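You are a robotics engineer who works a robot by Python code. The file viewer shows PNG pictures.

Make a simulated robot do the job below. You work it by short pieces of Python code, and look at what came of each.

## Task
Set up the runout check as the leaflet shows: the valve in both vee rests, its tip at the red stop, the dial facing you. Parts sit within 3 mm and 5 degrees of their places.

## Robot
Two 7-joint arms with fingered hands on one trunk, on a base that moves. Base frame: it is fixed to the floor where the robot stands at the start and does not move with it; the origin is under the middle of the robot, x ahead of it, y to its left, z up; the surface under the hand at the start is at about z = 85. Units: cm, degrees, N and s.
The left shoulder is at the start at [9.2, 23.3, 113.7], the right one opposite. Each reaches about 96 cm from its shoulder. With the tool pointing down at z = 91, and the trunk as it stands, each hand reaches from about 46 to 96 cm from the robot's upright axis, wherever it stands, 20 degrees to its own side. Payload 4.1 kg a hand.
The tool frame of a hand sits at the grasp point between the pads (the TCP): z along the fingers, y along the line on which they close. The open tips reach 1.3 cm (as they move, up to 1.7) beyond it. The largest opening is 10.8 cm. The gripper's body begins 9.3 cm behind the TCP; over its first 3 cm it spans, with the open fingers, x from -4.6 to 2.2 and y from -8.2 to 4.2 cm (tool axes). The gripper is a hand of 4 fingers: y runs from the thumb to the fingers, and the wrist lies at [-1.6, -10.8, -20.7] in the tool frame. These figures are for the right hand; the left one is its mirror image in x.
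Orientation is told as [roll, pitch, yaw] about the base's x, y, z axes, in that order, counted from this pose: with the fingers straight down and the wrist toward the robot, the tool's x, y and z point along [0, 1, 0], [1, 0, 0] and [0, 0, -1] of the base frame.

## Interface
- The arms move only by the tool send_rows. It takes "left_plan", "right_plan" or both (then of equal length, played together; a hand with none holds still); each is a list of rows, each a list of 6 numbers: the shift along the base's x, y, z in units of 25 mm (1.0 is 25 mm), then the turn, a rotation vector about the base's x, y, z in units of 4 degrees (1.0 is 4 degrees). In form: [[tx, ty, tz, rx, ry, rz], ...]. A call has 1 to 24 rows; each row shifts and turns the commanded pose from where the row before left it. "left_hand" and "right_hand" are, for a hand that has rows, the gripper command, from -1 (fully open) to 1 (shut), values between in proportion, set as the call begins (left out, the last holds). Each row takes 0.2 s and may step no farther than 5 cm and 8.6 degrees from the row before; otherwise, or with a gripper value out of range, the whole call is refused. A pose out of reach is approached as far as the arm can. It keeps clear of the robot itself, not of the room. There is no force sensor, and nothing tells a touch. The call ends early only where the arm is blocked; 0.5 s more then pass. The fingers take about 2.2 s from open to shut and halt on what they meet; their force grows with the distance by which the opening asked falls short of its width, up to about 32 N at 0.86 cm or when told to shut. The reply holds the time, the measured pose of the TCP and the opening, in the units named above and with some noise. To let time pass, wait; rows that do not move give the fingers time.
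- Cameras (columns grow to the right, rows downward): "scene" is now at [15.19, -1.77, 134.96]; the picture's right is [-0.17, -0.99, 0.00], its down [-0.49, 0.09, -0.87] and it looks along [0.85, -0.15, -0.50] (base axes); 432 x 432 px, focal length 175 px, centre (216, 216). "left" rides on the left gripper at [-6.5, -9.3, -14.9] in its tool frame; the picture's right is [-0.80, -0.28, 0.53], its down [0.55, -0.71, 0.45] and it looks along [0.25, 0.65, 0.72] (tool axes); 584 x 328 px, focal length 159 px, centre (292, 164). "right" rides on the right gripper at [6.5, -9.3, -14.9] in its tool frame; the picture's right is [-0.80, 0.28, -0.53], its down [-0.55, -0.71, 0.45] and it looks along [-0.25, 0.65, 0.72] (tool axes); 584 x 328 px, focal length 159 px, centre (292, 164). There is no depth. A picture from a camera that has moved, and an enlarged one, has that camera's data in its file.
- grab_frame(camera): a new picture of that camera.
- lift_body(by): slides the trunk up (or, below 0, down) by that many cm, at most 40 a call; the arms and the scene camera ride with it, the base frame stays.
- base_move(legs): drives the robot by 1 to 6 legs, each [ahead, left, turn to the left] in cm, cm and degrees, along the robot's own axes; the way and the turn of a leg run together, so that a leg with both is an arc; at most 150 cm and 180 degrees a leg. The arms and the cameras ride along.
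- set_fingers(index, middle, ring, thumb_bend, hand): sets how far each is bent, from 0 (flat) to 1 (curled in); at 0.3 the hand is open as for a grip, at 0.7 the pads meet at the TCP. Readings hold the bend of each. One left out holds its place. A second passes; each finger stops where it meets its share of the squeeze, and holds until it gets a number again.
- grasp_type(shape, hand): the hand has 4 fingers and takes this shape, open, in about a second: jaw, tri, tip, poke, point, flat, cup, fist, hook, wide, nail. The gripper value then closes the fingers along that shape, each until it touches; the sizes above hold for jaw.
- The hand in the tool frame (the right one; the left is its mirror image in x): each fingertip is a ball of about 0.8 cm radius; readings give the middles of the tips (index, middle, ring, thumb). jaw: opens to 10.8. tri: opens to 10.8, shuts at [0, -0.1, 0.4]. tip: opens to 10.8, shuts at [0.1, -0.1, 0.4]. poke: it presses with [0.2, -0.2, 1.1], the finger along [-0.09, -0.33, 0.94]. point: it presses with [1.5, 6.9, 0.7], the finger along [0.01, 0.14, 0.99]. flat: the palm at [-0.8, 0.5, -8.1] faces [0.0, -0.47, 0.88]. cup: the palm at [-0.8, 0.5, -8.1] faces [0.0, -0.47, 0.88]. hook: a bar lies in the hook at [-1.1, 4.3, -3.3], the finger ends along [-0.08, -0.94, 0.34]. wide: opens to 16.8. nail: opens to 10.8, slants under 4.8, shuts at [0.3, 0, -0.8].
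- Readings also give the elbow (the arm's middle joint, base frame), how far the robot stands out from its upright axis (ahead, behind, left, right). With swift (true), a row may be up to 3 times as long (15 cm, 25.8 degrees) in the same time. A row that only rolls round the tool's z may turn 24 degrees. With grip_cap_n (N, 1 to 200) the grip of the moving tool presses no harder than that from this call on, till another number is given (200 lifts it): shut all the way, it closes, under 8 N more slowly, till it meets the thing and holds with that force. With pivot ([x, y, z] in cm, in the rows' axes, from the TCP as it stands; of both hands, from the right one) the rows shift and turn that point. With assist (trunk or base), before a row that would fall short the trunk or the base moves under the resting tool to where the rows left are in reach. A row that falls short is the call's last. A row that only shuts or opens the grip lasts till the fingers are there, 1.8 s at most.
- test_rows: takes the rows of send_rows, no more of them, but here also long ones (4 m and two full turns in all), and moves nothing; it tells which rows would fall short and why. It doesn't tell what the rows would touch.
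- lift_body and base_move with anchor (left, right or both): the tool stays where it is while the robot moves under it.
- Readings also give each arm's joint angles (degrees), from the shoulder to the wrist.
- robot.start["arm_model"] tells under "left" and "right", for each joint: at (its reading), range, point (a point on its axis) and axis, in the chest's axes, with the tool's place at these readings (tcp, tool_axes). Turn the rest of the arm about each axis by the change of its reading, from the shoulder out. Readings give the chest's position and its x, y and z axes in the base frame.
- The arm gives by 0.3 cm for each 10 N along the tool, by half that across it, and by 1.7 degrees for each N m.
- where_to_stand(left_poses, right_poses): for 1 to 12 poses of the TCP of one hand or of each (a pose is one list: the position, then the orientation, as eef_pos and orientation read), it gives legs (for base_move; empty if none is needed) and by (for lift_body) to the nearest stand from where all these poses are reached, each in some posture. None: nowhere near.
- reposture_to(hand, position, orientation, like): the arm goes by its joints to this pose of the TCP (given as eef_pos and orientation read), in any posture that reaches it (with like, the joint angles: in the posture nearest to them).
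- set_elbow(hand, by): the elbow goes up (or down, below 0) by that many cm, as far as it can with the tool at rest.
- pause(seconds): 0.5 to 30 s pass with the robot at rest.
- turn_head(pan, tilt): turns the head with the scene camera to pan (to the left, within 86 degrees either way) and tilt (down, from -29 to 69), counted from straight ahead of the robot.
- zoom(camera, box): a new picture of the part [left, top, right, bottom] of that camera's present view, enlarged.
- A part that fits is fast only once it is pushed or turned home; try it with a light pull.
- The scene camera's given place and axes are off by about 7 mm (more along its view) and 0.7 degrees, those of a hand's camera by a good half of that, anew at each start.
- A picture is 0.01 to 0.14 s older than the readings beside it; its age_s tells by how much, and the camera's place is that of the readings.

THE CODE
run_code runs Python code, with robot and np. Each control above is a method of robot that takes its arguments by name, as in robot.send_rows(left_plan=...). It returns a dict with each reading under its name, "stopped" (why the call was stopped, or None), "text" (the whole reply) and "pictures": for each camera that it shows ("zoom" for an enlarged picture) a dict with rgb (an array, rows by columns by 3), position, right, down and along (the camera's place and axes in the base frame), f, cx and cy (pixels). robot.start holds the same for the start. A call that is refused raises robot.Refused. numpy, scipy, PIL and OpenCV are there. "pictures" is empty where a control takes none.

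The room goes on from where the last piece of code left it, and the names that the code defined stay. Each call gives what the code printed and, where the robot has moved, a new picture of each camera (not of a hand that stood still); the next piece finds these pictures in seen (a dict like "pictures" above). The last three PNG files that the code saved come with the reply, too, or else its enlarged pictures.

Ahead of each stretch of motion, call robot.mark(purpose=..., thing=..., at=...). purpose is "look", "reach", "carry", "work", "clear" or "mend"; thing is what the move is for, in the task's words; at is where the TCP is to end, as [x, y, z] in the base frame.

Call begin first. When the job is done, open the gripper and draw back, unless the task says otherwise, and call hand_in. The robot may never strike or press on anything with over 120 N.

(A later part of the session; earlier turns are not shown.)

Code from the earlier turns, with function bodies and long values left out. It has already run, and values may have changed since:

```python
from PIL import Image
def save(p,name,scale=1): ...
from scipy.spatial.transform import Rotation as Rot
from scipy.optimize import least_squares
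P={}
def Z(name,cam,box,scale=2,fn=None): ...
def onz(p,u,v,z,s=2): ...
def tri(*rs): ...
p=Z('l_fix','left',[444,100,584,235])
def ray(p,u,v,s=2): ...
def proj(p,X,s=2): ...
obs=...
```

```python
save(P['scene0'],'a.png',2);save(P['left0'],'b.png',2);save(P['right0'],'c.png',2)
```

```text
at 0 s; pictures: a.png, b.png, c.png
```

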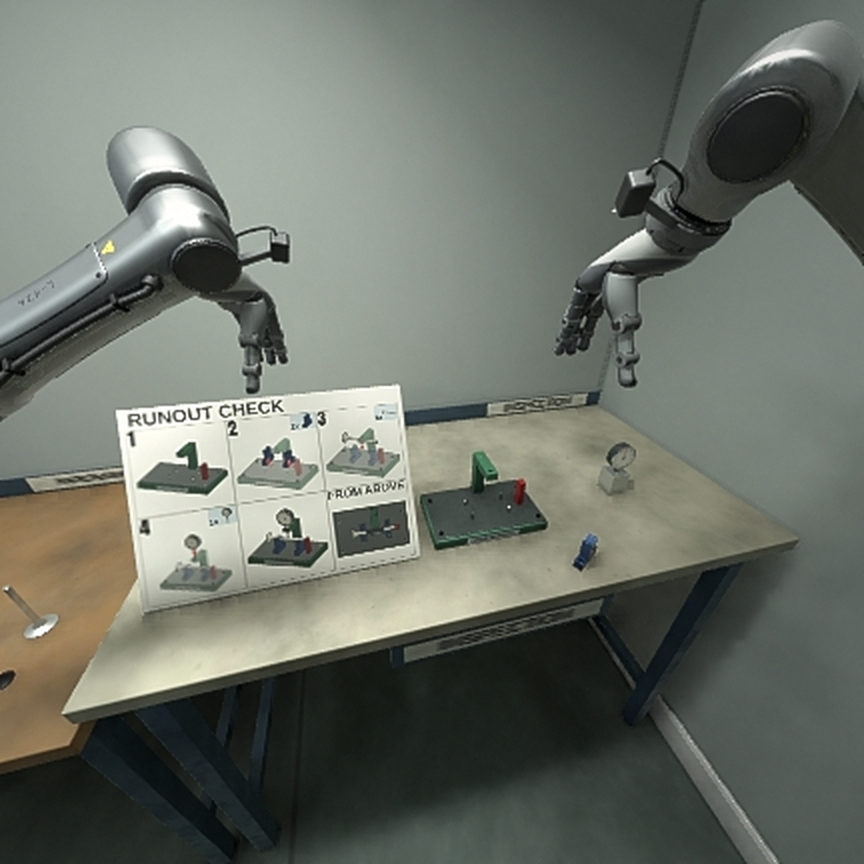

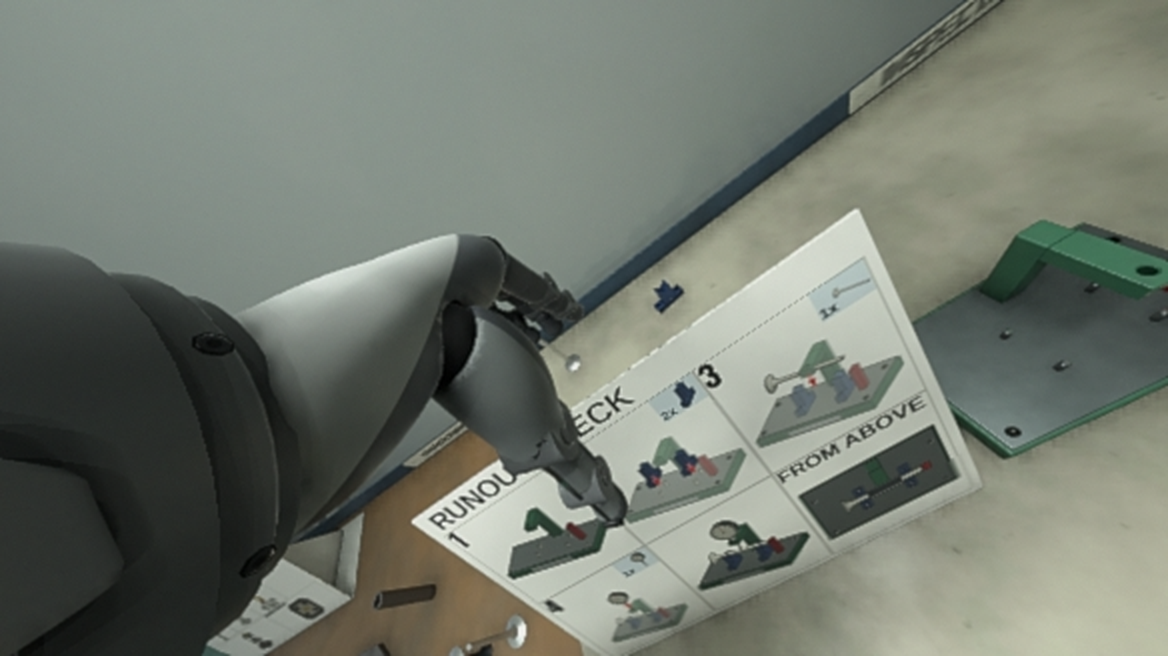

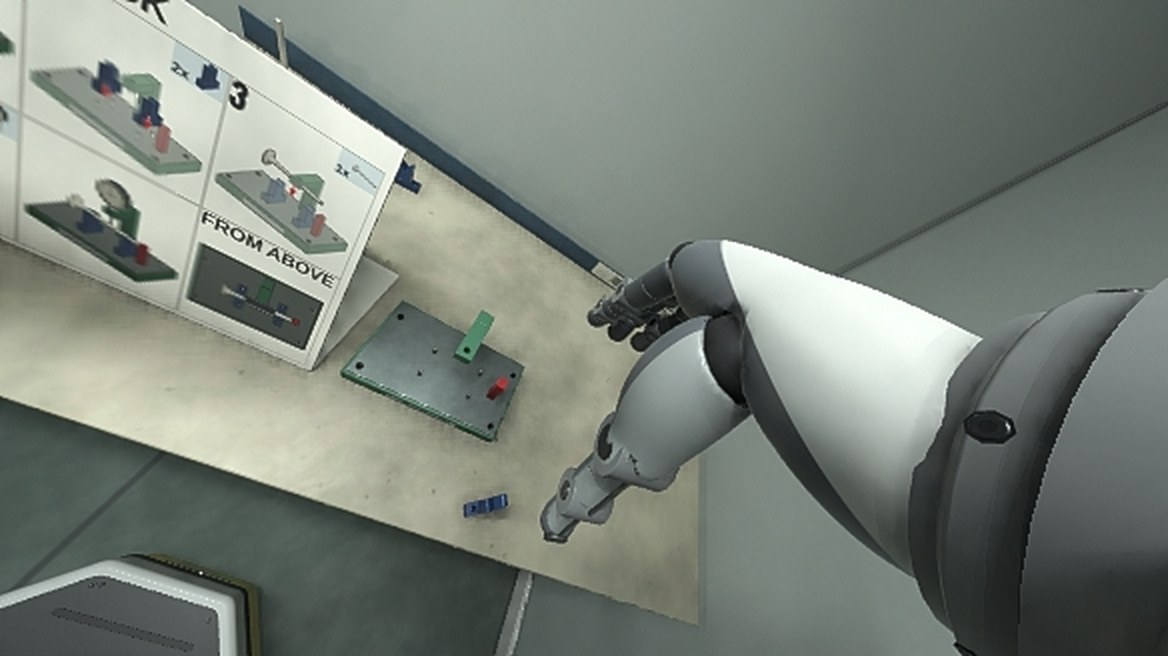

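```python
S0,L0,R0=P['scene0'],P['left0'],P['right0']
print('leaf TR',tri(ray(S0,400,385),ray(L0,857,210),ray(R0,405,150)))
print('leaf TL',tri(ray(S0,116,410),ray(L0,412,520)))
print('leaf BR',tri(ray(S0,420,557),ray(L0,984,488),ray(R0,312,370)))
print('leaf BL',onz(S0,144,613,85))
print('leaf backR',onz(R0,399,275,85))
for n,uv in dict(FL=(63,712),FR=(799,541),BR=(597,404)).items(): print('table',n,onz(S0,*uv,85))
print('table R cam', onz(R0,0,397,85),onz(R0,697,623,85), onz(R0,590,275,85),onz(R0,243,35,85))
print('back edge L', onz(P['l_v2'],0,380,85),onz(P['l_v2'],500,0,85))
print('valve base',onz(P['l_valve'],606,433,85.2))
vb=onz(P['l_valve'],606,433,85.2)
o,d=ray(P['r_valve'],415,64); print('valve top',tri((o,d),(vb,np.array([0,0,1.]))))
print('v2',onz(P['l_v2'],506,494,85),onz(P['l_v2'],720,297,85), tri(ray(P['l_v2'],720,297),ray(P['r_valve'],869,636)))
print('v1',onz(P['r_v1'],399,333,85),onz(P['r_v1'],404,436,85),onz(P['s_v1'],296,577,85),onz(P['s_v1'],388,632,85))
print('dial block',[onz(P['s_dial'],*uv,85) for uv in [(241,581),(346,680),(489,653)]])
print('plate bottom',onz(P['r_fix'],196,355,85),onz(P['s_fix'],143,722,85))
print(robot.start['text'])
```

```text
leaf TR (array([ 70.88,  -5.9 , 111.62]), [0.35, 0.16, 0.29])
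leaf TL (array([ 68.31,  35.78, 111.85]), [0.29, 0.29])
leaf BR (array([55.99, -6.94, 85.83]), [0.41, 0.3, 0.47])
leaf BL [53.98 35.5  85.  ]
leaf backR [74.96 -5.69 85.  ]
table FL [41.83 38.42 85.  ]
table FR [ 48.81 -76.61  85.  ]
table BR [108.96 -73.38  85.  ]
table R cam [42.48  8.91 85.  ] [ 48.3  -77.39  85.  ] [104.5  -35.54  85.  ] [100.29  41.96  85.  ]
back edge L [102.11  16.53  85.  ] [102.85   3.15  85.  ]
valve base [93.59 27.76 85.2 ]
valve top (array([93.52, 27.83, 97.63]), [0.1, 0.1])
v2 [91.87  8.64 85.  ] [93.01  3.29 85.  ] (array([93.18,  3.28, 84.67]), [0.06, 0.06])
v1 [ 49.64 -32.71  85.  ] [ 48.39 -33.55  85.  ] [ 50.8  -32.45  85.  ] [ 49.54 -33.38  85.  ]
dial block [array([ 70.36, -49.18,  85.  ]), array([ 66.47, -49.51,  85.  ]), array([ 66.79, -53.54,  85.  ])]
plate bottom [ 56.9  -10.24  85.  ] [58.15 -9.92 85.  ]
clock: 0.0
left_eef_pos: [66.99, 13.45, 116.67]
left_orientation: [0.2, 0.1, 0.0]
left_opening: 10.73
left_shape: jaw
left_bend: [0.3, 0.3, 0.3, 0.3]
left_fingertips: [[-0.83, 6.07, 0.38], [1.0, 6.1, 0.42], [2.81, 6.2, 0.03], [0.68, -6.18, 0.27]]
left_joint angles: [84.7, 48.0, -42.1, 107.2, 65.9, -106.4, 66.0]
left_elbow: [43.13, 40.46, 117.85]
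right_eef_pos: [52.43, -28.37, 120.54]
right_orientation: [0.0, 0.0, 0.1]
right_opening: 10.76
right_shape: jaw
right_bend: [0.3, 0.3, 0.3, 0.3]
right_fingertips: [[0.98, 6.06, 0.45], [-0.98, 6.18, 0.38], [-2.77, 6.14, -0.02], [-0.65, -6.05, 0.24]]
right_joint angles: [79.6, 76.8, -26.8, 105.8, -95.8, 105.7, -135.9]
right_elbow: [29.82, -54.46, 121.84]
trunk travel left (down, up): [-62.5, 31.5]
robot x, y, heading: [-0.28, -0.03, 0.1]
stands out: [75.1, 28.9, 48.2, 62.8]
chest position: [0.58, -0.16, 111.69]
chest axes: [[1.0, 0.0, -0.0042], [0.0, 1.0, 0.0008], [0.0042, -0.0008, 1.0]]
head pan, tilt: [-9.8, 29.9]
at 0 s; pictures: none, as the robot has not moved
```

```python
np.set_printoptions(precision=3,suppress=True,linewidth=170)
for n in ['right0','r_fix','r_v1','r_valve','left0','l_fix','l_v2','scene0','s_fix']:
    print(n,P[n]['position'],P[n]['right'],P[n]['along'])
R_HOME=np.array([[0,1,0],[1,0,0],[0,0,-1.]]).T
def Rof(o): return Rot.from_euler('xyz',o,degrees=True).as_matrix()@R_HOME
def oof(R): return Rot.from_matrix(R@R_HOME.T).as_euler('xyz',degrees=True)
st=robot.start
from PIL import ImageDraw
def overlay(name,pts=(),segs=(),fn=None,s=2,p=None,col=(255,0,0),r=3):
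    p=p or P[name]
    im=Image.fromarray(np.asarray(P[name]['rgb']).astype(np.uint8)); im=im.resize((im.width*s,im.height*s),Image.LANCZOS)
    d=ImageDraw.Draw(im)
    for X in pts:
        u,v=proj(p,X,s); d.line([u-r,v,u+r,v],fill=col); d.line([u,v-r,u,v+r],fill=col)
    for sg in segs:
        q=proj(p,np.array(sg),s); d.line([tuple(a) for a in q],fill=(255,255,0))
    im.save(fn or name+'.png')
def tipsW(st,h): return np.array(st[h+'_eef_pos'])+np.array(st[h+'_fingertips'])@Rof(st[h+'_orientation']).T
def ballring(p,C,r=0.8,n=40):
    d=np.array(C)-np.array(p['position']); L=np.linalg.norm(d); d/=L
    a=np.cross(d,[0.1,0.2,1]);a/=np.linalg.norm(a);b=np.cross(d,a)
    t=np.linspace(0,2*np.pi,n)
    return C-d*r*r/L+r*np.sqrt(1-r*r/L/L)*(np.outer(np.cos(t),a)+np.outer(np.sin(t),b))
Z('s_rh','scene',[265,125,337,197]); Z('s_lh','scene',[95,135,167,207]); Z('r_rh','right',[250,120,400,280])
for n,h in [('s_rh','right'),('s_lh','left'),('r_rh','right')]:
    overlay(n,tipsW(st,h),[ballring(P[n],c) for c in tipsW(st,h)])
```

```text
right0 [ 43.15 -21.87 135.36] [ 0.284 -0.797  0.532] [ 0.649 -0.249 -0.719]
r_fix [ 43.15 -21.87 135.36] [ 0.284 -0.797  0.532] [ 0.649 -0.249 -0.719]
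r_v1 [ 43.15 -21.87 135.36] [ 0.284 -0.797  0.532] [ 0.649 -0.249 -0.719]
r_valve [ 43.15 -21.87 135.36] [ 0.284 -0.797  0.532] [ 0.649 -0.249 -0.719]
left0 [ 57.67   6.85 131.54] [-0.283 -0.798 -0.532] [ 0.648  0.25  -0.72 ]
l_fix [ 57.67   6.85 131.54] [-0.283 -0.798 -0.532] [ 0.648  0.25  -0.72 ]
l_v2 [ 57.67   6.85 131.54] [-0.283 -0.798 -0.532] [ 0.648  0.25  -0.72 ]
scene0 [ 15.19  -1.77 134.96] [-0.171 -0.985  0.   ] [ 0.852 -0.148 -0.502]
s_fix [ 15.19  -1.77 134.96] [-0.171 -0.985  0.   ] [ 0.852 -0.148 -0.502]
at 0 s; pictures: s_rh.png, s_lh.png, r_rh.png
```

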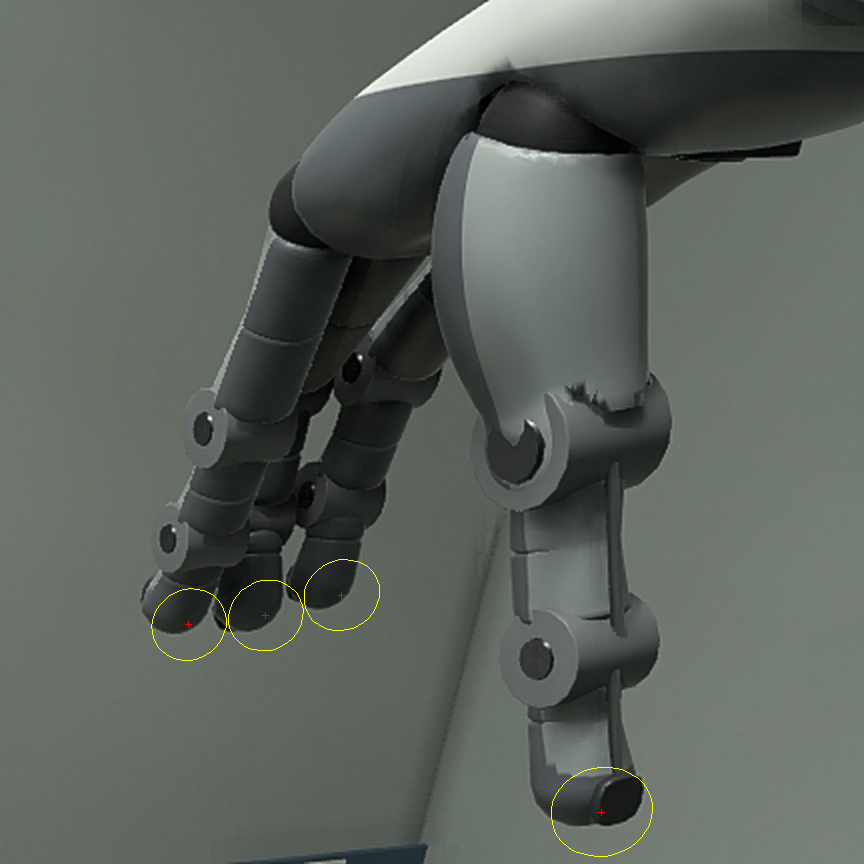

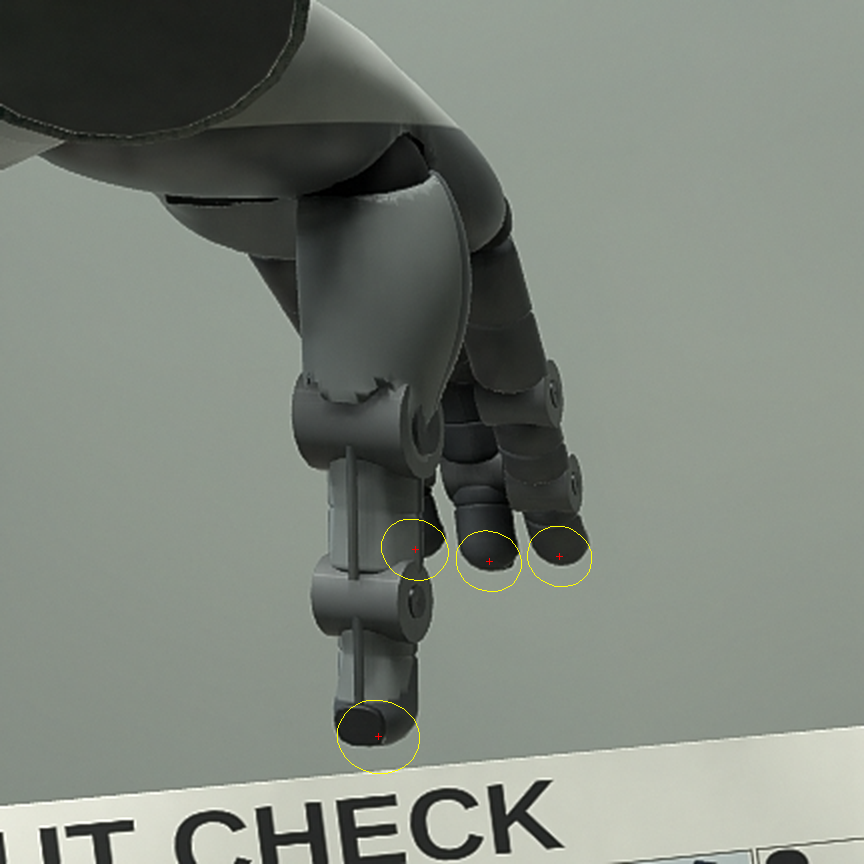

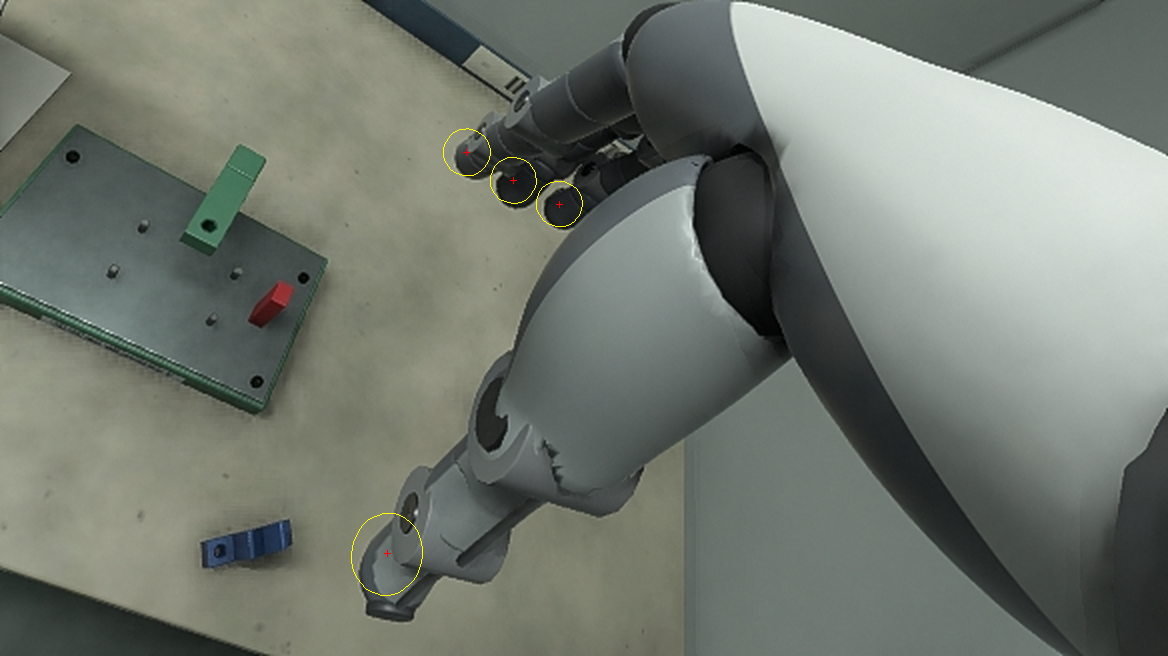

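```python
CAM={}  # view -> camera name
def camof(n):
    return CAM.get(n) or {'s':'scene','r':'right','l':'left'}[n[0]]
def Rz(a): a=np.radians(a); return np.array([[np.cos(a),-np.sin(a),0],[np.sin(a),np.cos(a),0],[0,0,1]])
par=dict(fx=63.85,fy=-21.6,fyaw=3,zt=85,zp=86.8,zpin=87.9,pu=2,pvL=3.8,pvR=-3.8,zarm=95.9,zarmb=94.4,aw=1.1,af=-1.2,ab=6.6,sv1=-6.3,sv2=-7.4,su=.75,zs=92.3,
 scu=4.5,scv=9.5,scv0=.5,zsc=87,plu=5.5,plv=10.6,
 L=2.8,W=.75,hf=1.4,tl=1.2,H=4.3,hv=3.3,v1x=51,v1y=-35,v1a=-55,v2x=93.2,v2y=6.1,v2a=-78)
pri={}
for c,(st_,sr_) in dict(scene=(.6,.6),right=(.35,.35),left=(.35,.35)).items():
    for i in range(3):
        par[f'{c}t{i}']=0; pri[f'{c}t{i}']=(0,st_); par[f'{c}r{i}']=0; pri[f'{c}r{i}']=(0,sr_)
pri['zt']=(85,.5)
GRP={}  # view -> pose group (same readings)
def cv(n,q=None):
    q=q or par; p=P[n]; c=camof(n)
    R=np.stack([p['right'],p['down'],p['along']],1).astype(float)
    U,_,Vt=np.linalg.svd(R); R=U@Vt
    t=np.array(p['position'])+R@[q[f'{c}t{i}'] for i in range(3)]
    R=R@Rot.from_rotvec(np.radians([q[f'{c}r{i}'] for i in range(3)])).as_matrix()
    g=GRP.get(n)
    if g is not None:
        t=t+np.array([q[f'g{g}t{i}'] for i in range(3)]); R=Rot.from_rotvec(np.radians([q[f'g{g}r{i}'] for i in range(3)])).as_matrix()@R
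    return dict(position=t,right=R[:,0],down=R[:,1],along=R[:,2],f=p['f'],cx=p['cx'],cy=p['cy'])
def setgrp(n,g,st=.03,sr=.06):
    GRP[n]=g
    for i in range(3):
        if f'g{g}t{i}' not in par:
            par[f'g{g}t{i}']=0;pri[f'g{g}t{i}']=(0,st);par[f'g{g}r{i}']=0;pri[f'g{g}r{i}']=(0,sr)
def F(q,u,v,z): return np.array([q['fx'],q['fy'],0])+Rz(q['fyaw'])@[u,v,z]
def V(q,k,u,v,z): return np.array([q[k+'x'],q[k+'y'],q['zt']])+Rz(q[k+'a'])@[u,v,z]
PT={
'pinLF':lambda q:F(q,-q['pu'],q['pvL'],q['zpin']),'pinLB':lambda q:F(q,q['pu'],q['pvL'],q['zpin']),
'pinRF':lambda q:F(q,-q['pu'],q['pvR'],q['zpin']),'pinRB':lambda q:F(q,q['pu'],q['pvR'],q['zpin']),
'hole':lambda q:F(q,0,0,q['zarm']),
'scrLF':lambda q:F(q,-q['scu']+q['scu0'],q['scv0']+q['scv'],q['zsc']),'scrLB':lambda q:F(q,q['scu']+q['scu0'],q['scv0']+q['scv'],q['zsc']),
'scrRF':lambda q:F(q,-q['scu']+q['scu0'],q['scv0']-q['scv'],q['zsc']),'scrRB':lambda q:F(q,q['scu']+q['scu0'],q['scv0']-q['scv'],q['zsc']),
'plLF':lambda q:F(q,-q['plu'],q['scv0']+q['plv'],q['zp']),'plRF':lambda q:F(q,-q['plu'],q['scv0']-q['plv'],q['zp']),
'armTLF':lambda q:F(q,q['af'],q['aw'],q['zarm']),'armTRF':lambda q:F(q,q['af'],-q['aw'],q['zarm']),
'armBLF':lambda q:F(q,q['af'],q['aw'],q['zarmb']),'armBRF':lambda q:F(q,q['af'],-q['aw'],q['zarmb']),
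'stopTLF':lambda q:F(q,-q['su'],q['sv1'],q['zs']),'stopTRF':lambda q:F(q,-q['su'],q['sv2'],q['zs']),
'stopTLB':lambda q:F(q,q['su'],q['sv1'],q['zs']),'stopTRB':lambda q:F(q,q['su'],q['sv2'],q['zs']),
'stopBLF':lambda q:F(q,-q['su'],q['sv1'],q['zp']),'stopBRF':lambda q:F(q,-q['su'],q['sv2'],q['zp']),
'postTLB':lambda q:F(q,q['ab'],q['aw'],q['zarm'])}
par['scu0']=0
def restpt(q,nm):
    # b/f/s/t: bottom, foot top, shoulder, top corner + signs (u,v); h: hole; v: vee bottom
    k=nm[0]; s=[1 if c=='+' else -1 for c in nm[1:]]
    if k=='b': return [s[0]*q['L'],s[1]*q['W'],0]
    if k=='f': return [s[0]*q['L'],s[1]*q['W'],q['hf']]
    if k=='s': return [s[0]*q['tl'],s[1]*q['W'],q['hf']]
    if k=='t': return [s[0]*q['tl'],s[1]*q['W'],q['H']]
    if k=='h': return [s[0]*q['pu'],0,q['hf']]
    if k=='v': return [0,s[0]*q['W'],q['hv']]
def point(q,k):
    if callable(k): return k(q)
    if k in PT: return PT[k](q)
    if ':' in k:
        a,b=k.split(':'); return OBJ[a](q,b)
    return np.array([q[k+'_x'],q[k+'_y'],q[k+'_z']])
OBJ={'v1':lambda q,b:V(q,'v1',*restpt(q,b)),'v2':lambda q,b:V(q,'v2',*restpt(q,b))}
OBS=[]
def add(view,d,sig=1.5):
    for k,uv in d.items(): OBS.append((view,k,np.array(uv,float),sig))
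def free(k,X):
    for a,x in zip('xyz',X): par[k+'_'+a]=float(x)
for k,o in obs.items():
    for n,uv in o.items(): add(n,{k:uv},2)
add('r_fix',{'scrRB':(901,349),'armBRF':(715,307),'stopTRB':(881,370),'stopBRF':(815,451)},2)
add('s_fix',{'armBRF':(514,299),'stopTRB':(666,292),'stopBRF':(665,447)},2)
add('r_v1',{'v1:b-+':(397,332),'v1:b--':(403,437),'v1:f-+':(421,326),'v1:f--':(428,434),'v1:h-':(475,367),'v1:s-+':(524,300),'v1:s--':(531,405),'v1:t-+':(584,288),'v1:t--':(595,400),'v1:t++':(731,247),'v1:t+-':(744,358),'v1:f++':(752,240),'v1:f+-':(764,341)},3)
add('s_v1',{'v1:b-+':(295,577),'v1:b--':(388,633),'v1:f-+':(314,514),'v1:f--':(405,568),'v1:h-':(377,513),'v1:s-+':(358,459),'v1:s--':(451,510),'v1:t-+':(400,316),'v1:t--':(497,369),'v1:t++':(462,239),'v1:t+-':(557,289),'v1:f+-':(548,379)},3)
add('l_v2',{'v2:b--':(506,495),'v2:b+-':(721,297),'v2:f--':(476,456),'v2:f+-':(696,254),'v2:f-+':(429,415),'v2:f++':(646,216),'v2:h-':(481,409),'v2:h+':(642,263),'v2:s--':(538,398),'v2:s+-':(632,312),'v2:t-+':(427,265),'v2:t--':(477,308),'v2:t++':(522,176),'v2:t+-':(573,217),'v2:v-':(543,288),'v2:v+':(492,248)},3)
add('r_valve',{'v2:b+-':(869,637),'v2:b++':(882,621),'v2:h+':(864,603)},3)
# fingertips as the scene camera sees them (ball middles)
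tr=tipsW(st,'right'); tl_=tipsW(st,'left')
for n,X,uv in [('s_rh',tr[0],(176,600)),('s_rh',tr[1],(250,597)),('s_rh',tr[2],(322,577)),('s_rh',tr[3],(578,783)),('s_lh',tl_[0],(558,538)),('s_lh',tl_[1],(488,543)),('s_lh',tl_[3],(381,713))]:
    OBS.append((n,(lambda q,X=X:X),np.array(uv,float),8))
for n in ['s_fix','s_v1','s_rh','s_lh','s_dial','scene0']: setgrp(n,'s0')
for n in ['r_fix','r_v1','r_valve','r_rh','right0']: setgrp(n,'r0')
for n in ['l_fix','l_v2','l_valve','left0']: setgrp(n,'l0')
EXTRA=[]
def solve(keys=None,show=True,thr=2.5):
    keys=keys or list(par); x0=np.array([par[k] for k in keys],float)
    views=set(o[0] for o in OBS)
    def res(x):
        q=dict(par); q.update(zip(keys,x)); C={n:cv(n,q) for n in views}
        r=[(proj(C[n],point(q,k))-uv)/sg for n,k,uv,sg in OBS]
        r=list(np.concatenate(r))
        for e in EXTRA: r+=list(np.atleast_1d(e(q,C)))
        r+=[(q[k]-pri[k][0])/pri[k][1] if k in pri else (q[k]-par[k])/30 for k in keys]
        return np.array(r)
    s=least_squares(res,x0,loss='soft_l1',f_scale=2,max_nfev=30)
    par.update(zip(keys,map(float,s.x)))
    cov=np.linalg.inv(s.jac.T@s.jac); global SD,COV,KEYS; SD=dict(zip(keys,np.sqrt(np.diag(cov)))); COV=cov; KEYS=keys
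    r=s.fun[:2*len(OBS)].reshape(-1,2)
    if show:
        print('rms',np.sqrt((r**2).mean()))
        for o,e in zip(OBS,r):
            if np.abs(e).max()>thr: print('  big',o[0],o[1] if isinstance(o[1],str) else 'fn',e*o[3])
def showp(ks=None):
    ks=ks or [k for k in par if not k.startswith('g')]
    print(' '.join(f"{k}={par[k]:.2f}({SD.get(k,0):.2f})" for k in ks))
solve(); showp()
```

```text
rms 0.4187169114964879
fx=63.79(0.30) fy=-21.33(0.14) fyaw=3.47(0.23) zt=85.00(0.32) zp=87.33(0.31) zpin=88.54(0.31) pu=2.01(0.02) pvL=3.73(0.04) pvR=-3.66(0.05) zarm=96.39(0.25) zarmb=94.96(0.26) aw=1.06(0.02) af=-1.09(0.03) ab=6.55(0.07) sv1=-6.16(0.06) sv2=-7.27(0.07) su=0.73(0.03) zs=92.68(0.28) scu=4.51(0.04) scv=9.51(0.07) scv0=0.93(0.04) zsc=87.71(0.31) plu=5.58(0.06) plv=10.54(0.08) L=2.77(0.02) W=0.77(0.01) hf=1.54(0.05) tl=1.17(0.02) H=4.86(0.06) hv=3.94(0.08) v1x=50.81(0.24) v1y=-35.02(0.23) v1a=-55.09(0.34) v2x=93.18(0.50) v2y=6.25(0.17) v2a=-77.98(0.56) scenet0=0.06(0.28) scener0=-0.02(0.24) scenet1=0.56(0.22) scener1=0.14(0.26) scenet2=-0.42(0.15) scener2=0.07(0.14) rightt0=-0.13(0.20) rightr0=0.05(0.18) rightt1=-0.21(0.15) rightr1=-0.09(0.20) rightt2=0.16(0.18) rightr2=0.16(0.19) leftt0=-0.19(0.20) leftr0=-0.09(0.21) leftt1=0.04(0.22) leftr1=0.04(0.20) leftt2=-0.15(0.22) leftr2=-0.21(0.23) scu0=-0.04(0.05)
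at 0 s; pictures: none, as the robot has not moved
```

```python
print('left leg foot',onz(S0,245,850,0),onz(S0,282,842,0),'right leg',onz(S0,632,724,0))
for z in (10,20,30): print('base front',z,onz(R0,260,590,z),onz(R0,160,556,z),onz(R0,255,655,z))
print('drawer',[onz(S0,405,665,z) for z in (70,74,78)])
def Rtool(yaw=0,pitch=0,lean=0):
    # lean>0: hand leans to its right (tool z points to the left); pitch>0: leans toward the robot
    return Rz(yaw)@Rot.from_euler('x',lean,degrees=True).as_matrix()@Rot.from_euler('y',-pitch,degrees=True).as_matrix()@R_HOME
def pose(p,R): return [float(a) for a in list(p)+list(oof(R))]
Rv=Rtool(3.5,20,35)
Rpick=lambda yaw:Rz(yaw)@Rot.from_euler('x',-90,degrees=True).as_matrix()@Rz(-3.5)@Rv
print(Rpick(0),Rpick(0)@Rv.T@[0,1,0])
rp=[pose([50.8,-35,88.8],Rtool(-55)),pose([50.8,-35,98],Rtool(-55)),pose([64,-25,91],Rtool(3.5)),pose([68.4,-51.3,94],Rtool(3.5)),pose([63.8,-21.3,106],Rtool(3.5))]
lp=[pose([93.2,6.2,88.8],Rtool(-78)),pose([93.2,6.2,118],Rtool(-78)),pose([63.6,-17.6,91],Rtool(3.5)),pose([93.5,27.8,92.5],Rpick(0)),pose([63.8,-22.5,92],Rv)]
print(robot.where_to_stand(left_poses=lp,right_poses=rp)['text'])
print(robot.where_to_stand(left_poses=lp)['text'])
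print(robot.where_to_stand(right_poses=rp)['text'])
```

```text
left leg foot [46.196 40.556  0.   ] [45.998 31.651  0.   ] right leg [ 52.885 -72.316   0.   ]
base front 10 [ 26.235 -13.356  10.   ] [26.403  8.238 10.   ] [ 16.44  -21.079  10.   ]
base front 20 [ 27.584 -14.035  20.   ] [27.739  5.836 20.   ] [ 18.571 -21.142  20.   ]
base front 30 [ 28.934 -14.714  30.   ] [29.075  3.434 30.   ] [ 20.701 -21.205  30.   ]
drawer [array([47.497, -2.649, 70.   ]), array([45.508, -2.595, 74.   ]), array([43.519, -2.541, 78.   ])]
[[ 0.     0.94   0.342]
 [ 0.574  0.28  -0.77 ]
 [-0.819  0.196 -0.539]] [ 0.061  0.    -0.998]
legs: [[22.5, -15.0, 0.0], [0.0, 0.0, -15.0]]
by: 10.0
legs: [[22.5, 0.0, 0.0], [0.0, 0.0, -15.0]]
by: 10.0
legs: []
by: 0.0
at 0 s; pictures: scene
```

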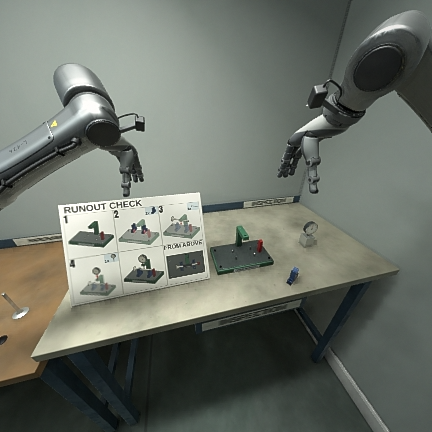

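```python
AM=robot.start['arm_model']
def fk(h,qd,chest,Rc=np.eye(3)):
    m=AM[h]; R=np.eye(3); t=np.zeros(3); pts=[];axs=[]
    for i in range(7):
        p=np.array(m['point'][i]);a=np.array(m['axis'][i]);a=a/np.linalg.norm(a)
        pts.append(R@p+t); axs.append(R@a)
        Ri=Rot.from_rotvec(a*np.radians(qd[i]-m['at'][i])).as_matrix()
        t=R@(p-Ri@p)+t; R=R@Ri
    Rt=R@np.array(m['tool_axes']).T; tcp=R@np.array(m['tcp'])+t
    return chest+Rc@tcp,Rc@Rt,chest+np.array(pts)@Rc.T,np.array(axs)@Rc.T
def ik(h,p,R,chest,Rc,q0,w=0.02):
    rg=np.array(AM[h]['range']); q0=np.clip(q0,rg[:,0]+2.1,rg[:,1]-2.1)
    def f(q):
        a,b,_,_=fk(h,q,chest,Rc)
        return np.r_[a-p,np.degrees(Rot.from_matrix(b@R.T).as_rotvec())*.5,w*(q-q0)*.1]
    s=least_squares(f,q0,bounds=(rg[:,0]+2,rg[:,1]-2))
    return s.x,np.linalg.norm(s.fun[:6])
# leaflet wedge: distance from points
LE=np.array([[55.9,-6.9,85],[70.9,-6.0,111.8],[75.2,-5.7,85]]); LD=np.array([-2.5,42,0.])
lp_=[]
for a in np.linspace(0,1,30):
    for A,B in ((0,1),(1,2)):
        for t in np.linspace(0,1,25): lp_.append(LE[A]*(1-t)+LE[B]*t+a*LD)
for a in (0,1):
    for t in np.linspace(0,1,20):
        for s_ in np.linspace(0,1,12): lp_.append((LE[0]*s_+LE[2]*(1-s_))*(1-t)+LE[1]*t+a*LD)
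from scipy.spatial import cKDTree
LT=cKDTree(np.array(lp_))
def seg(a,b,n=15): return a+np.linspace(0,1,n)[:,None]*(b-a)
def clear(h,q,chest,Rc):
    p,R,J,A=fk(h,q,chest,Rc); sx=1 if h=='right' else -1
    cam=p+R@[6.5*sx,-9.3,-14.9]
    return dict(upper=LT.query(seg(J[1],J[3]))[0].min(),fore=LT.query(seg(J[3],J[5]))[0].min(),hand=LT.query(seg(J[5],p+R@[-1.6*sx,0,-8]))[0].min(),cam=LT.query(cam)[0])
ch0=np.array(st['chest position']); Rc0=np.array(st['chest axes']).T
for h in ('left','right'): print(fk(h,st[h+'_joint angles'],ch0,Rc0)[0],st[h+'_eef_pos'])
def trypath(h,poses,chest,Rc,q0,n=6,verbose=True):
    q=np.array(q0,float); p0,R0_,_,_=fk(h,q,chest,Rc); out=[]
    for p,R in poses:
        p=np.array(p,float); rv=Rot.from_matrix(R@R0_.T).as_rotvec(); mn={}; me=0
        for t in np.linspace(0,1,n+1)[1:]:
            q,e=ik(h,p0+(p-p0)*t,Rot.from_rotvec(rv*t).as_matrix()@R0_,chest,Rc,q); me=max(me,e)
            for k,v in clear(h,q,chest,Rc).items(): mn[k]=min(mn.get(k,99),v)
        J=fk(h,q,chest,Rc)[2]
        if verbose: print(p,'err %.1f/%.1f'%(e,me),np.round(q),'elb',np.round(J[3]),'wr',np.round(J[5]),{k:round(v,1) for k,v in mn.items()})
        p0,R0_=p,R
    return q
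for dx,dy,dz in [(22,-5,20),(22,-5,28)]:
    chest=ch0+[dx,dy,dz]; print('stand',dx,dy,dz)
    trypath('left',[([93.2,6.2,120],Rtool(-78)),([93.2,6.2,88.8],Rtool(-78)),([88,-5,118],Rtool(-60)),([63.6,-17.6,105],Rtool(3.5)),([63.6,-17.6,91],Rtool(3.5)),([63.6,-17.6,120],Rtool(3.5)),([90,30,120],Rpick(-10)),([93.5,27.8,92.5],Rpick(-10)),([90,25,124],Rpick(-10)),([60,-15,112],Rv),([63.8,-22.5,92],Rv)],chest,Rc0,st['left_joint angles'])
    trypath('right',[([68.4,-51.3,110],Rtool(3.5)),([68.4,-51.3,94],Rtool(3.5)),([63.8,-21.3,106],Rtool(3.5))],chest,Rc0,st['right_joint angles'])
for dz in (0,10,20):
    print('stand0',dz)
    trypath('right',[([50.8,-35,98],Rtool(-55)),([50.8,-35,88.8],Rtool(-55)),([60,-28,98],Rtool(3.5)),([64,-25,91],Rtool(3.5))],ch0+[0,0,dz],Rc0,st['right_joint angles'])
```

```text
31. 113.] wr [ 93.  17. 110.] {'upper': np.float64(6.9), 'fore': np.float64(1.1), 'hand': np.float64(21.9), 'cam': 13.7}
[ 88.  -5. 118.] err 0.0/0.0 [ 66.  32. -40. 103.  69. -82.  11.] elb [ 66.  30. 123.] wr [ 84.   5. 139.] {'upper': np.float64(7.3), 'fore': np.float64(2.2), 'hand': np.float64(20.8), 'cam': 12.5}
[ 63.6 -17.6 105. ] err 0.0/0.0 [  80.   12.  -86.  128.   46. -113.  131.] elb [ 69.  14. 125.] wr [ 53. -17. 126.] {'upper': np.float64(5.4), 'fore': np.float64(5.4), 'hand': np.float64(8.2), 'cam': 17.1}
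[ 63.6 -17.6  91. ] err 0.0/0.0 [  71.    9. -103.  117.   31. -101.  133.] elb [ 66.  14. 119.] wr [ 53. -17. 112.] {'upper': np.float64(7.5), 'fore': np.float64(7.5), 'hand': np.float64(9.6), 'cam': 21.5}
[ 63.6 -17.6 120. ] err 0.0/0.0 [  98.   17.  -70.  131.   71. -113.  132.] elb [ 69.  14. 139.] wr [ 53. -17. 141.] {'upper': np.float64(9.4), 'fore': np.float64(9.4), 'hand': np.float64(10.0), 'cam': 22.9}
[ 90.  30. 120.] err 0.0/1.7 [ 31.  27.  27. 106.  65. -86.  33.] elb [ 52.  35. 105.] wr [ 75.  47. 128.] {'upper': np.float64(7.6), 'fore': np.float64(7.6), 'hand': np.float64(15.5), 'cam': 21.7}
[93.5 27.8 92.5] err 0.0/0.0 [ 24.  16.  24.  78.  68. -66.  -3.] elb [ 48.  30. 100.] wr [ 79.  44. 100.] {'upper': np.float64(11.4), 'fore': np.float64(0.6), 'hand': np.float64(11.9), 'cam': 10.9}
[ 90.  25. 124.] err 0.0/0.0 [ 35.  24.  23. 112.  60. -88.  40.] elb [ 54.  33. 106.] wr [ 75.  42. 132.] {'upper': np.float64(9.4), 'fore': np.float64(1.2), 'hand': np.float64(11.7), 'cam': 11.2}
[ 60. -15. 112.] err 4.3/4.3 [  14.  -21.  -71.  108.  -70. -113.   16.] elb [38.  2. 98.] wr [ 42. -20. 122.] {'upper': np.float64(8.1), 'fore': np.float64(8.1), 'hand': np.float64(12.1), 'cam': 19.3}
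[ 63.8 -22.5  92. ] err 0.0/3.1 [  25.  -21.  -79.   72.  -43. -113.   56.] elb [ 43.   1. 100.] wr [ 47. -31. 106.] {'upper': np.float64(18.6), 'fore': np.float64(18.6), 'hand': np.float64(16.8), 'cam': 28.8}
[ 68.4 -51.3 110. ] err 0.0/0.0 [  24.  115.  -45.  117.  -91.   27. -156.] elb [ 31. -64. 147.] wr [ 58. -54. 131.] {'upper': np.float64(50.4), 'fore': np.float64(51.9), 'hand': np.float64(43.6), 'cam': 41.8}
[ 68.4 -51.3  94. ] err 0.0/0.0 [  17.   96.  -47.  112. -124.   27. -137.] elb [ 35. -67. 135.] wr [ 58. -54. 115.] {'upper': np.float64(51.0), 'fore': np.float64(49.2), 'hand': np.float64(46.7), 'cam': 40.2}
[ 63.8 -21.3 106. ] err 1.4/1.4 [  51.   59.  -47.  142. -132.   98. -102.] elb [ 56. -56. 123.] wr [ 55. -23. 127.] {'upper': np.float64(48.4), 'fore': np.float64(28.1), 'hand': np.float64(17.7), 'cam': 20.1}
stand 22 -5 28
[ 93.2   6.2 120. ] err 0.0/0.0 [ 64.  40. -39.  86.  89. -79. -28.] elb [ 65.  35. 131.] wr [ 93.  17. 141.] {'upper': np.float64(20.1), 'fore': np.float64(20.1), 'hand': np.float64(29.4), 'cam': 27.6}
[93.2  6.2 88.8] err 0.0/0.0 [ 49.  24. -47.  58.  82. -59. -55.] elb [ 61.  28. 119.] wr [ 93.  17. 110.] {'upper': np.float64(10.4), 'fore': np.float64(4.5), 'hand': np.float64(21.9), 'cam': 13.7}
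[ 88.  -5. 118.] err 0.0/0.0 [ 58.  30. -43. 102.  63. -77.   9.] elb [ 64.  30. 126.] wr [ 84.   5. 139.] {'upper': np.float64(11.0), 'fore': np.float64(6.0), 'hand': np.float64(20.8), 'cam': 12.5}
[ 63.6 -17.6 105. ] err 0.0/0.0 [  65.    9.  -91.  121.   30. -113.  123.] elb [ 65.  15. 124.] wr [ 53. -17. 126.] {'upper': np.float64(10.2), 'fore': np.float64(10.2), 'hand': np.float64(8.2), 'cam': 17.1}
[ 63.6 -17.6  91. ] err 0.0/0.0 [  58.    7. -104.  105.   19.  -98.  125.] elb [ 62.  15. 118.] wr [ 53. -17. 112.] {'upper': np.float64(10.0), 'fore': np.float64(10.0), 'hand': np.float64(9.6), 'cam': 21.5}
[ 63.6 -17.6 120. ] err 0.0/0.0 [  89.   14.  -79.  131.   58. -113.  133.] elb [ 69.  13. 140.] wr [ 53. -17. 141.] {'upper': np.float64(10.5), 'fore': np.float64(10.5), 'hand': np.float64(10.0), 'cam': 22.9}
[ 90.  30. 120.] err 0.0/0.0 [ 20.  38.  12. 103.  75. -63.  30.] elb [ 45.  42. 113.] wr [ 75.  47. 128.] {'upper': np.float64(11.8), 'fore': np.float64(11.8), 'hand': np.float64(15.3), 'cam': 21.7}
[93.5 27.8 92.5] err 0.0/0.0 [ 23.  24.  10.  63.  86. -53. -16.] elb [ 47.  34. 109.] wr [ 79.  44. 100.] {'upper': np.float64(17.0), 'fore': np.float64(3.5), 'hand': np.float64(11.9), 'cam': 10.9}
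[ 90.  25. 124.] err 0.0/0.0 [ 23.  34.  11. 110.  67. -67.  39.] elb [ 47.  39. 112.] wr [ 75.  42. 132.] {'upper': np.float64(18.5), 'fore': np.float64(4.3), 'hand': np.float64(11.7), 'cam': 11.2}
[ 60. -15. 112.] err 0.3/0.3 [  11.  -21.  -72.   99.  -68. -113.   25.] elb [ 36.   2. 106.] wr [ 43. -23. 126.] {'upper': np.float64(15.6), 'fore': np.float64(14.7), 'hand': np.float64(12.3), 'cam': 20.7}
[ 63.8 -22.5  92. ] err 0.0/0.0 [  22.  -21.  -82.   60.  -42. -105.   66.] elb [ 41.   2. 107.] wr [ 47. -31. 106.] {'upper': np.float64(23.6), 'fore': np.float64(22.2), 'hand': np.float64(18.0), 'cam': 29.8}
[ 68.4 -51.3 110. ] err 0.0/0.0 [  16.  106.  -41.  115. -109.   27. -145.] elb [ 33. -66. 149.] wr [ 58. -54. 131.] {'upper': np.float64(54.3), 'fore': np.float64(52.6), 'hand': np.float64(45.2), 'cam': 42.7}
[ 68.4 -51.3  94. ] err 0.0/0.0 [  10.   85.  -43.  105. -133.   27. -138.] elb [ 35. -67. 135.] wr [ 58. -54. 115.] {'upper': np.float64(54.9), 'fore': np.float64(49.2), 'hand': np.float64(46.7), 'cam': 40.2}
[ 63.8 -21.3 106. ] err 0.0/0.0 [  30.   52.  -40.  142. -150.   97. -114.] elb [ 49. -56. 120.] wr [ 53. -24. 127.] {'upper': np.float64(51.5), 'fore': np.float64(29.1), 'hand': np.float64(18.3), 'cam': 21.3}
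stand0 0
[ 50.8 -35.   98. ] err 0.0/0.0 [  64.   78.  -45.  122. -116.  113.  -76.] elb [ 28. -57. 116.] wr [ 43. -27. 119.] {'upper': np.float64(56.5), 'fore': np.float64(34.5), 'hand': np.float64(33.1), 'cam': 25.1}
[ 50.8 -35.   88.8] err 0.0/0.0 [  56.   75.  -50.  124. -125.  107.  -71.] elb [ 28. -57. 112.] wr [ 43. -27. 109.] {'upper': np.float64(56.1), 'fore': np.float64(30.9), 'hand': np.float64(30.2), 'cam': 21.9}
[ 60. -28.  98.] err 0.0/0.0 [  62.   76.  -45.  110. -110.   75. -135.] elb [ 29. -56. 115.] wr [ 49. -30. 119.] {'upper': np.float64(56.2), 'fore': np.float64(31.4), 'hand': np.float64(24.2), 'cam': 21.9}
[ 64. -25.  91.] err 0.0/0.0 [  60.   67.  -50.  104. -119.   71. -133.] elb [ 33. -54. 110.] wr [ 53. -27. 112.] {'upper': np.float64(53.9), 'fore': np.float64(26.0), 'hand': np.float64(20.2), 'cam': 17.2}
stand0 10
[ 50.8 -35.   98. ] err 0.0/0.0 [  49.   73.  -43.  124. -128.  110.  -74.] elb [ 28. -57. 119.] wr [ 43. -27. 119.] {'upper': np.float64(60.2), 'fore': np.float64(34.5), 'hand': np.float64(33.1), 'cam': 25.1}
[ 50.8 -35.   88.8] err 0.0/0.0 [  42.   69.  -48.  121. -139.  104.  -72.] elb [ 28. -56. 114.] wr [ 43. -27. 109.] {'upper': np.float64(59.4), 'fore': np.float64(30.9), 'hand': np.float64(30.2), 'cam': 21.9}
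[ 60. -28.  98.] err 0.0/0.0 [  52.   73.  -47.  111. -120.   68. -132.] elb [ 29. -56. 119.] wr [ 49. -30. 119.] {'upper': np.float64(59.6), 'fore': np.float64(31.4), 'hand': np.float64(24.2), 'cam': 21.9}
[ 64. -25.  91.] err 0.0/0.0 [  51.   63.  -51.  102. -129.   65. -132.] elb [ 32. -53. 115.] wr [ 53. -27. 112.] {'upper': np.float64(56.6), 'fore': np.float64(26.0), 'hand': np.float64(20.2), 'cam': 17.2}
stand0 20
[ 50.8 -35.   98. ] err 0.0/0.0 [  40.   67.  -47.  121. -141.  104.  -73.] elb [ 27. -56. 123.] wr [ 43. -27. 119.] {'upper': np.float64(63.5), 'fore': np.float64(34.5), 'hand': np.float64(33.1), 'cam': 25.1}
[ 50.8 -35.   88.8] err 0.0/0.0 [  35.   62.  -52.  114. -150.   97.  -71.] elb [ 26. -55. 118.] wr [ 43. -27. 109.] {'upper': np.float64(62.3), 'fore': np.float64(30.9), 'hand': np.float64(30.2), 'cam': 21.9}
[ 60. -28.  98.] err 0.0/0.0 [  48.   69.  -55.  108. -130.   59. -127.] elb [ 29. -56. 126.] wr [ 49. -30. 119.] {'upper': np.float64(62.6), 'fore': np.float64(31.4), 'hand': np.float64(24.2), 'cam': 21.9}
[ 64. -25.  91.] err 0.0/0.0 [  47.   58.  -58.   96. -137.   55. -128.] elb [ 32. -52. 121.] wr [ 53. -27. 112.] {'upper': np.float64(58.7), 'fore': np.float64(26.0), 'hand': np.float64(20.2), 'cam': 17.2}
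at 0 s; pictures: none, as the robot has not moved
```

```python
ST=dict(robot.start)
def upd(r):
    ST.update({k:v for k,v in r.items() if k not in('pictures',)})
    if r.get('stopped'): print('STOPPED:',r['stopped'])
    return r
def cur(h): return np.array(ST[h+'_eef_pos'],float),Rof(ST[h+'_orientation'])
CMD={h:cur(h) for h in ('left','right')}
def pathposes(start,wps,vmax=3.5,wmax=7.0,n=None,blend=4.0):
    """poses row by row through waypoints (p,R), corners rounded, eased at both ends"""
    W=[start]+[(np.array(p,float),R) for p,R in wps]
    ps=[];Rs=[];ds=[]
    for (p0,R0),(p1,R1) in zip(W[:-1],W[1:]):
        rv=Rot.from_matrix(R1@R0.T).as_rotvec(); c=max(np.linalg.norm(p1-p0)/vmax,np.degrees(np.linalg.norm(rv))/wmax,1e-3)
        m=max(2,int(np.ceil(c*40)))
        for t in np.linspace(0,1,m,endpoint=False):
            ps.append(p0+(p1-p0)*t); Rs.append(Rot.from_rotvec(rv*t).as_matrix()@R0)
    ps.append(W[-1][0]);Rs.append(W[-1][1]); ps=np.array(ps)
    Q=Rot.from_matrix(np.array(Rs)).as_quat()
    for i in range(1,len(Q)):
        if Q[i]@Q[i-1]<0: Q[i]*=-1
    X=np.c_[ps,Q]; N=len(X); k=int(blend/vmax*40)
    if len(W)>2 and k>0:
        X=np.array([X[i-min(k,i,N-1-i):i+min(k,i,N-1-i)+1].mean(0) for i in range(N)])
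    T=(N-1)/40
    if n is None: n=int(np.ceil(T+1.0)) if T>1.5 else max(1,int(np.ceil(T*1.5)))
    a=min(1.5,n/2); tt=np.linspace(0,n,n*20+1); v=np.minimum(1,np.minimum(tt,n-tt)/a+.15); s=np.r_[0,np.cumsum((v[1:]+v[:-1])/2)]; s/=s[-1]
    out=[]
    for u in s[20::20]:
        x=np.array([np.interp(u*(N-1),np.arange(N),X[:,j]) for j in range(7)])
        out.append((x[:3],Rot.from_quat(x[3:]).as_matrix()))
    return out
def torows(start,poses):
    rows=[];p0,R0=start
    for p,R in poses:
        rows.append([float(a) for a in np.r_[(p-p0)/2.5,np.degrees(Rot.from_matrix(R@R0.T).as_rotvec())/4]]); p0,R0=p,R
    return rows
def gv(open_cm): return float(np.clip(1-2*open_cm/10.8,-1,1))
def brief(h):
    print(h,'pos',ST[h+'_eef_pos'],'ori',ST[h+'_orientation'],'open',ST[h+'_opening'],'q',ST[h+'_joint angles'],'elb',ST[h+'_elbow'],'\n   tips',ST[h+'_fingertips'],ST[h+'_bend'],'chest',ST['chest position'],'t',ST['clock'])
def test(h,wps,**k):
    rows=torows(CMD[h],pathposes(CMD[h],wps,**k))
    while len(rows)>24:
        rows=torows(CMD[h],pathposes(CMD[h],wps,**{**k,'n':24}))
    r=robot.test_rows(**{h+'_plan':rows}); print(len(rows),r['text']); return r
def go(h,wps,grip=None,cap=None,quiet=False,**k):
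    poses=pathposes(CMD[h],wps,**k); rows=torows(CMD[h],poses)
    assert max(np.linalg.norm(r[:3]) for r in rows)<2 and max(np.linalg.norm(r[3:]) for r in rows)<2.15
    for i in range(0,len(rows),24):
        a={h+'_plan':rows[i:i+24]}
        if grip is not None and i==0: a[h+'_hand']=grip
        if cap is not None: a['grip_cap_n']=cap
        r=upd(robot.send_rows(**a))
        if r.get('stopped'):
            print(r['text']); CMD[h]=cur(h); return r
    CMD[h]=poses[-1]
    e=cur(h)[0]-CMD[h][0]
    if np.linalg.norm(e)>.6: print('OFF',e,r['text'])
    if not quiet: brief(h); print('   err',e,np.degrees(Rot.from_matrix(cur(h)[1]@CMD[h][1].T).as_rotvec()))
    return r
def gripto(h,val,cap=None,n=1):
    a={h+'_plan':[[0]*6]*n,h+'_hand':val}
    if cap is not None: a['grip_cap_n']=cap
    r=upd(robot.send_rows(**a)); brief(h); return r
r=test('right',[([50.8,-35,96],Rtool(-55)),([50.8,-35,88.8],Rtool(-55))])
print(r.keys())
```

```text
11 every row is in reach
right fingertips at the last pose, as now bent (base frame): [[54.9, -39.4, 88.5], [53.4, -40.6, 88.5], [51.9, -41.6, 88.9], [46.6, -30.3, 88.7]]
dict_keys(['stopped', 'text', 'every row is in reach', 'right fingertips at the last pose, as now bent (base frame)', 'pictures'])
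at 0 s; pictures: scene
```

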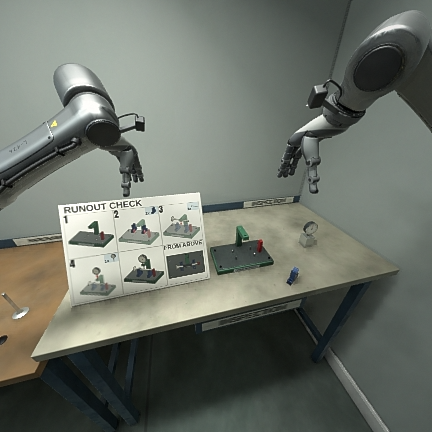

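```python
robot.mark(purpose='reach',thing='near vee rest',at=[50.8,-35.0,88.8])
upd(robot.grasp_type(shape='tip',hand='right')); brief('right')
r=go('right',[([50.8,-35,94.0],Rtool(-55))],grip=gv(5.5))
```

```text
right pos [52.38, -28.33, 120.54] ori [0.1, 0.0, 0.1] open 9.96 q [79.7, 76.8, -26.8, 105.8, -95.7, 105.7, -135.8] elb [29.87, -54.47, 122.06] 
   tips [[0.13, 6.18, 0.26], [-0.95, -0.4, -4.5], [-2.72, -0.84, -5.72], [-0.65, -6.05, 0.24]] [0.31, 0.9, 0.93, 0.31] chest [0.57, -0.16, 111.69] t 0.9
right pos [50.63, -34.86, 94.47] ori [0.0, 0.3, -55.0] open 5.52 q [66.5, 79.9, -54.3, 124.1, -116.7, 107.0, -71.6] elb [28.16, -56.75, 116.9] 
   tips [[0.01, 3.4, 0.37], [-0.98, -0.37, -5.15], [-2.71, -0.83, -6.06], [-0.33, -3.41, 0.37]] [0.49, 0.93, 0.95, 0.49] chest [0.57, -0.16, 111.65] t 3.9
   err [-0.17  0.14  0.47] [ 0.246  0.172 -0.   ]
at 4 s; pictures: scene, right
```

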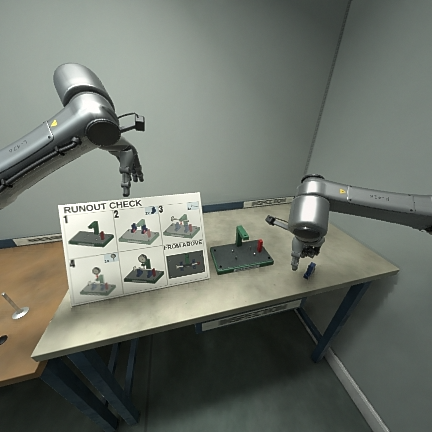

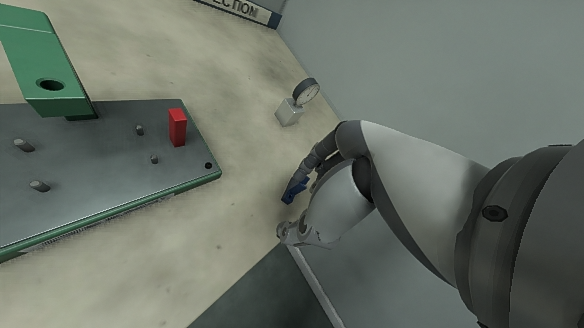

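```python
z=robot.zoom(camera='right',box=[250,150,340,250]); print(z['text'], z.keys())
def toolof(p,h):
    # tool pose that belongs to a hand camera picture
    R=np.stack([p['right'],p['down'],p['along']],1); p0=P[h+'0']; R0=np.stack([p0['right'],p0['down'],p0['along']],1)
    Rt0=Rof(st[h+'_orientation']); A=R0.T@Rt0; b=R0.T@(np.array(st[h+'_eef_pos'])-p0['position'])
    U,_,Vt=np.linalg.svd(R@A)
    return np.array(p['position'])+R@b,U@Vt
print(toolof(z['pictures']['zoom'],'right')[0],toolof(seen['right'],'right')[0])
def restsegs(q,f):
    c=lambda n:f(restpt(q,n)); S=[]
    for s in '+-':
        S.append([c('b-'+s),c('b+'+s),c('f+'+s),c('s+'+s),c('t+'+s),c('v'+s),c('t-'+s),c('s-'+s),c('f-'+s),c('b-'+s)])
    for n in ['b-','b+','f-','f+','s-','s+','t-','t+','v']: S.append([c(n+'+'),c(n+'-')])
    t=np.linspace(0,2*np.pi,25)
    for s in (-1,1): S.append([f([s*q['pu']+.35*np.cos(a),.35*np.sin(a),q['hf']]) for a in t])
    return S
Z('r1_v1','right',[262,165,326,215]); Z('r1_fix','right',[0,20,230,200]); Z('r1_dial','right',[255,70,335,135])
for n in ['r1_v1','r1_fix','r1_dial']: setgrp(n,'r1')
overlay('r1_v1',[point(par,'v1:'+k) for k in ['b-+','b--','f-+','f--','h-','s-+','t-+','t--','t++','f++','b++']],p=cv('r1_v1'),r=6)
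overlay('r1_fix',[point(par,k) for k in PT],p=cv('r1_fix'),r=4)
```

```text
3.28 times; it has an f, cx and cy of its own dict_keys(['stopped', 'text', '3.28 times; it has an f, cx and cy of its own', 'pictures'])
[ 50.851 -34.892  94.288] [ 50.851 -34.892  94.288]
at 4 s; pictures: r1_dial.png, r1_v1.png, r1_fix.png
```

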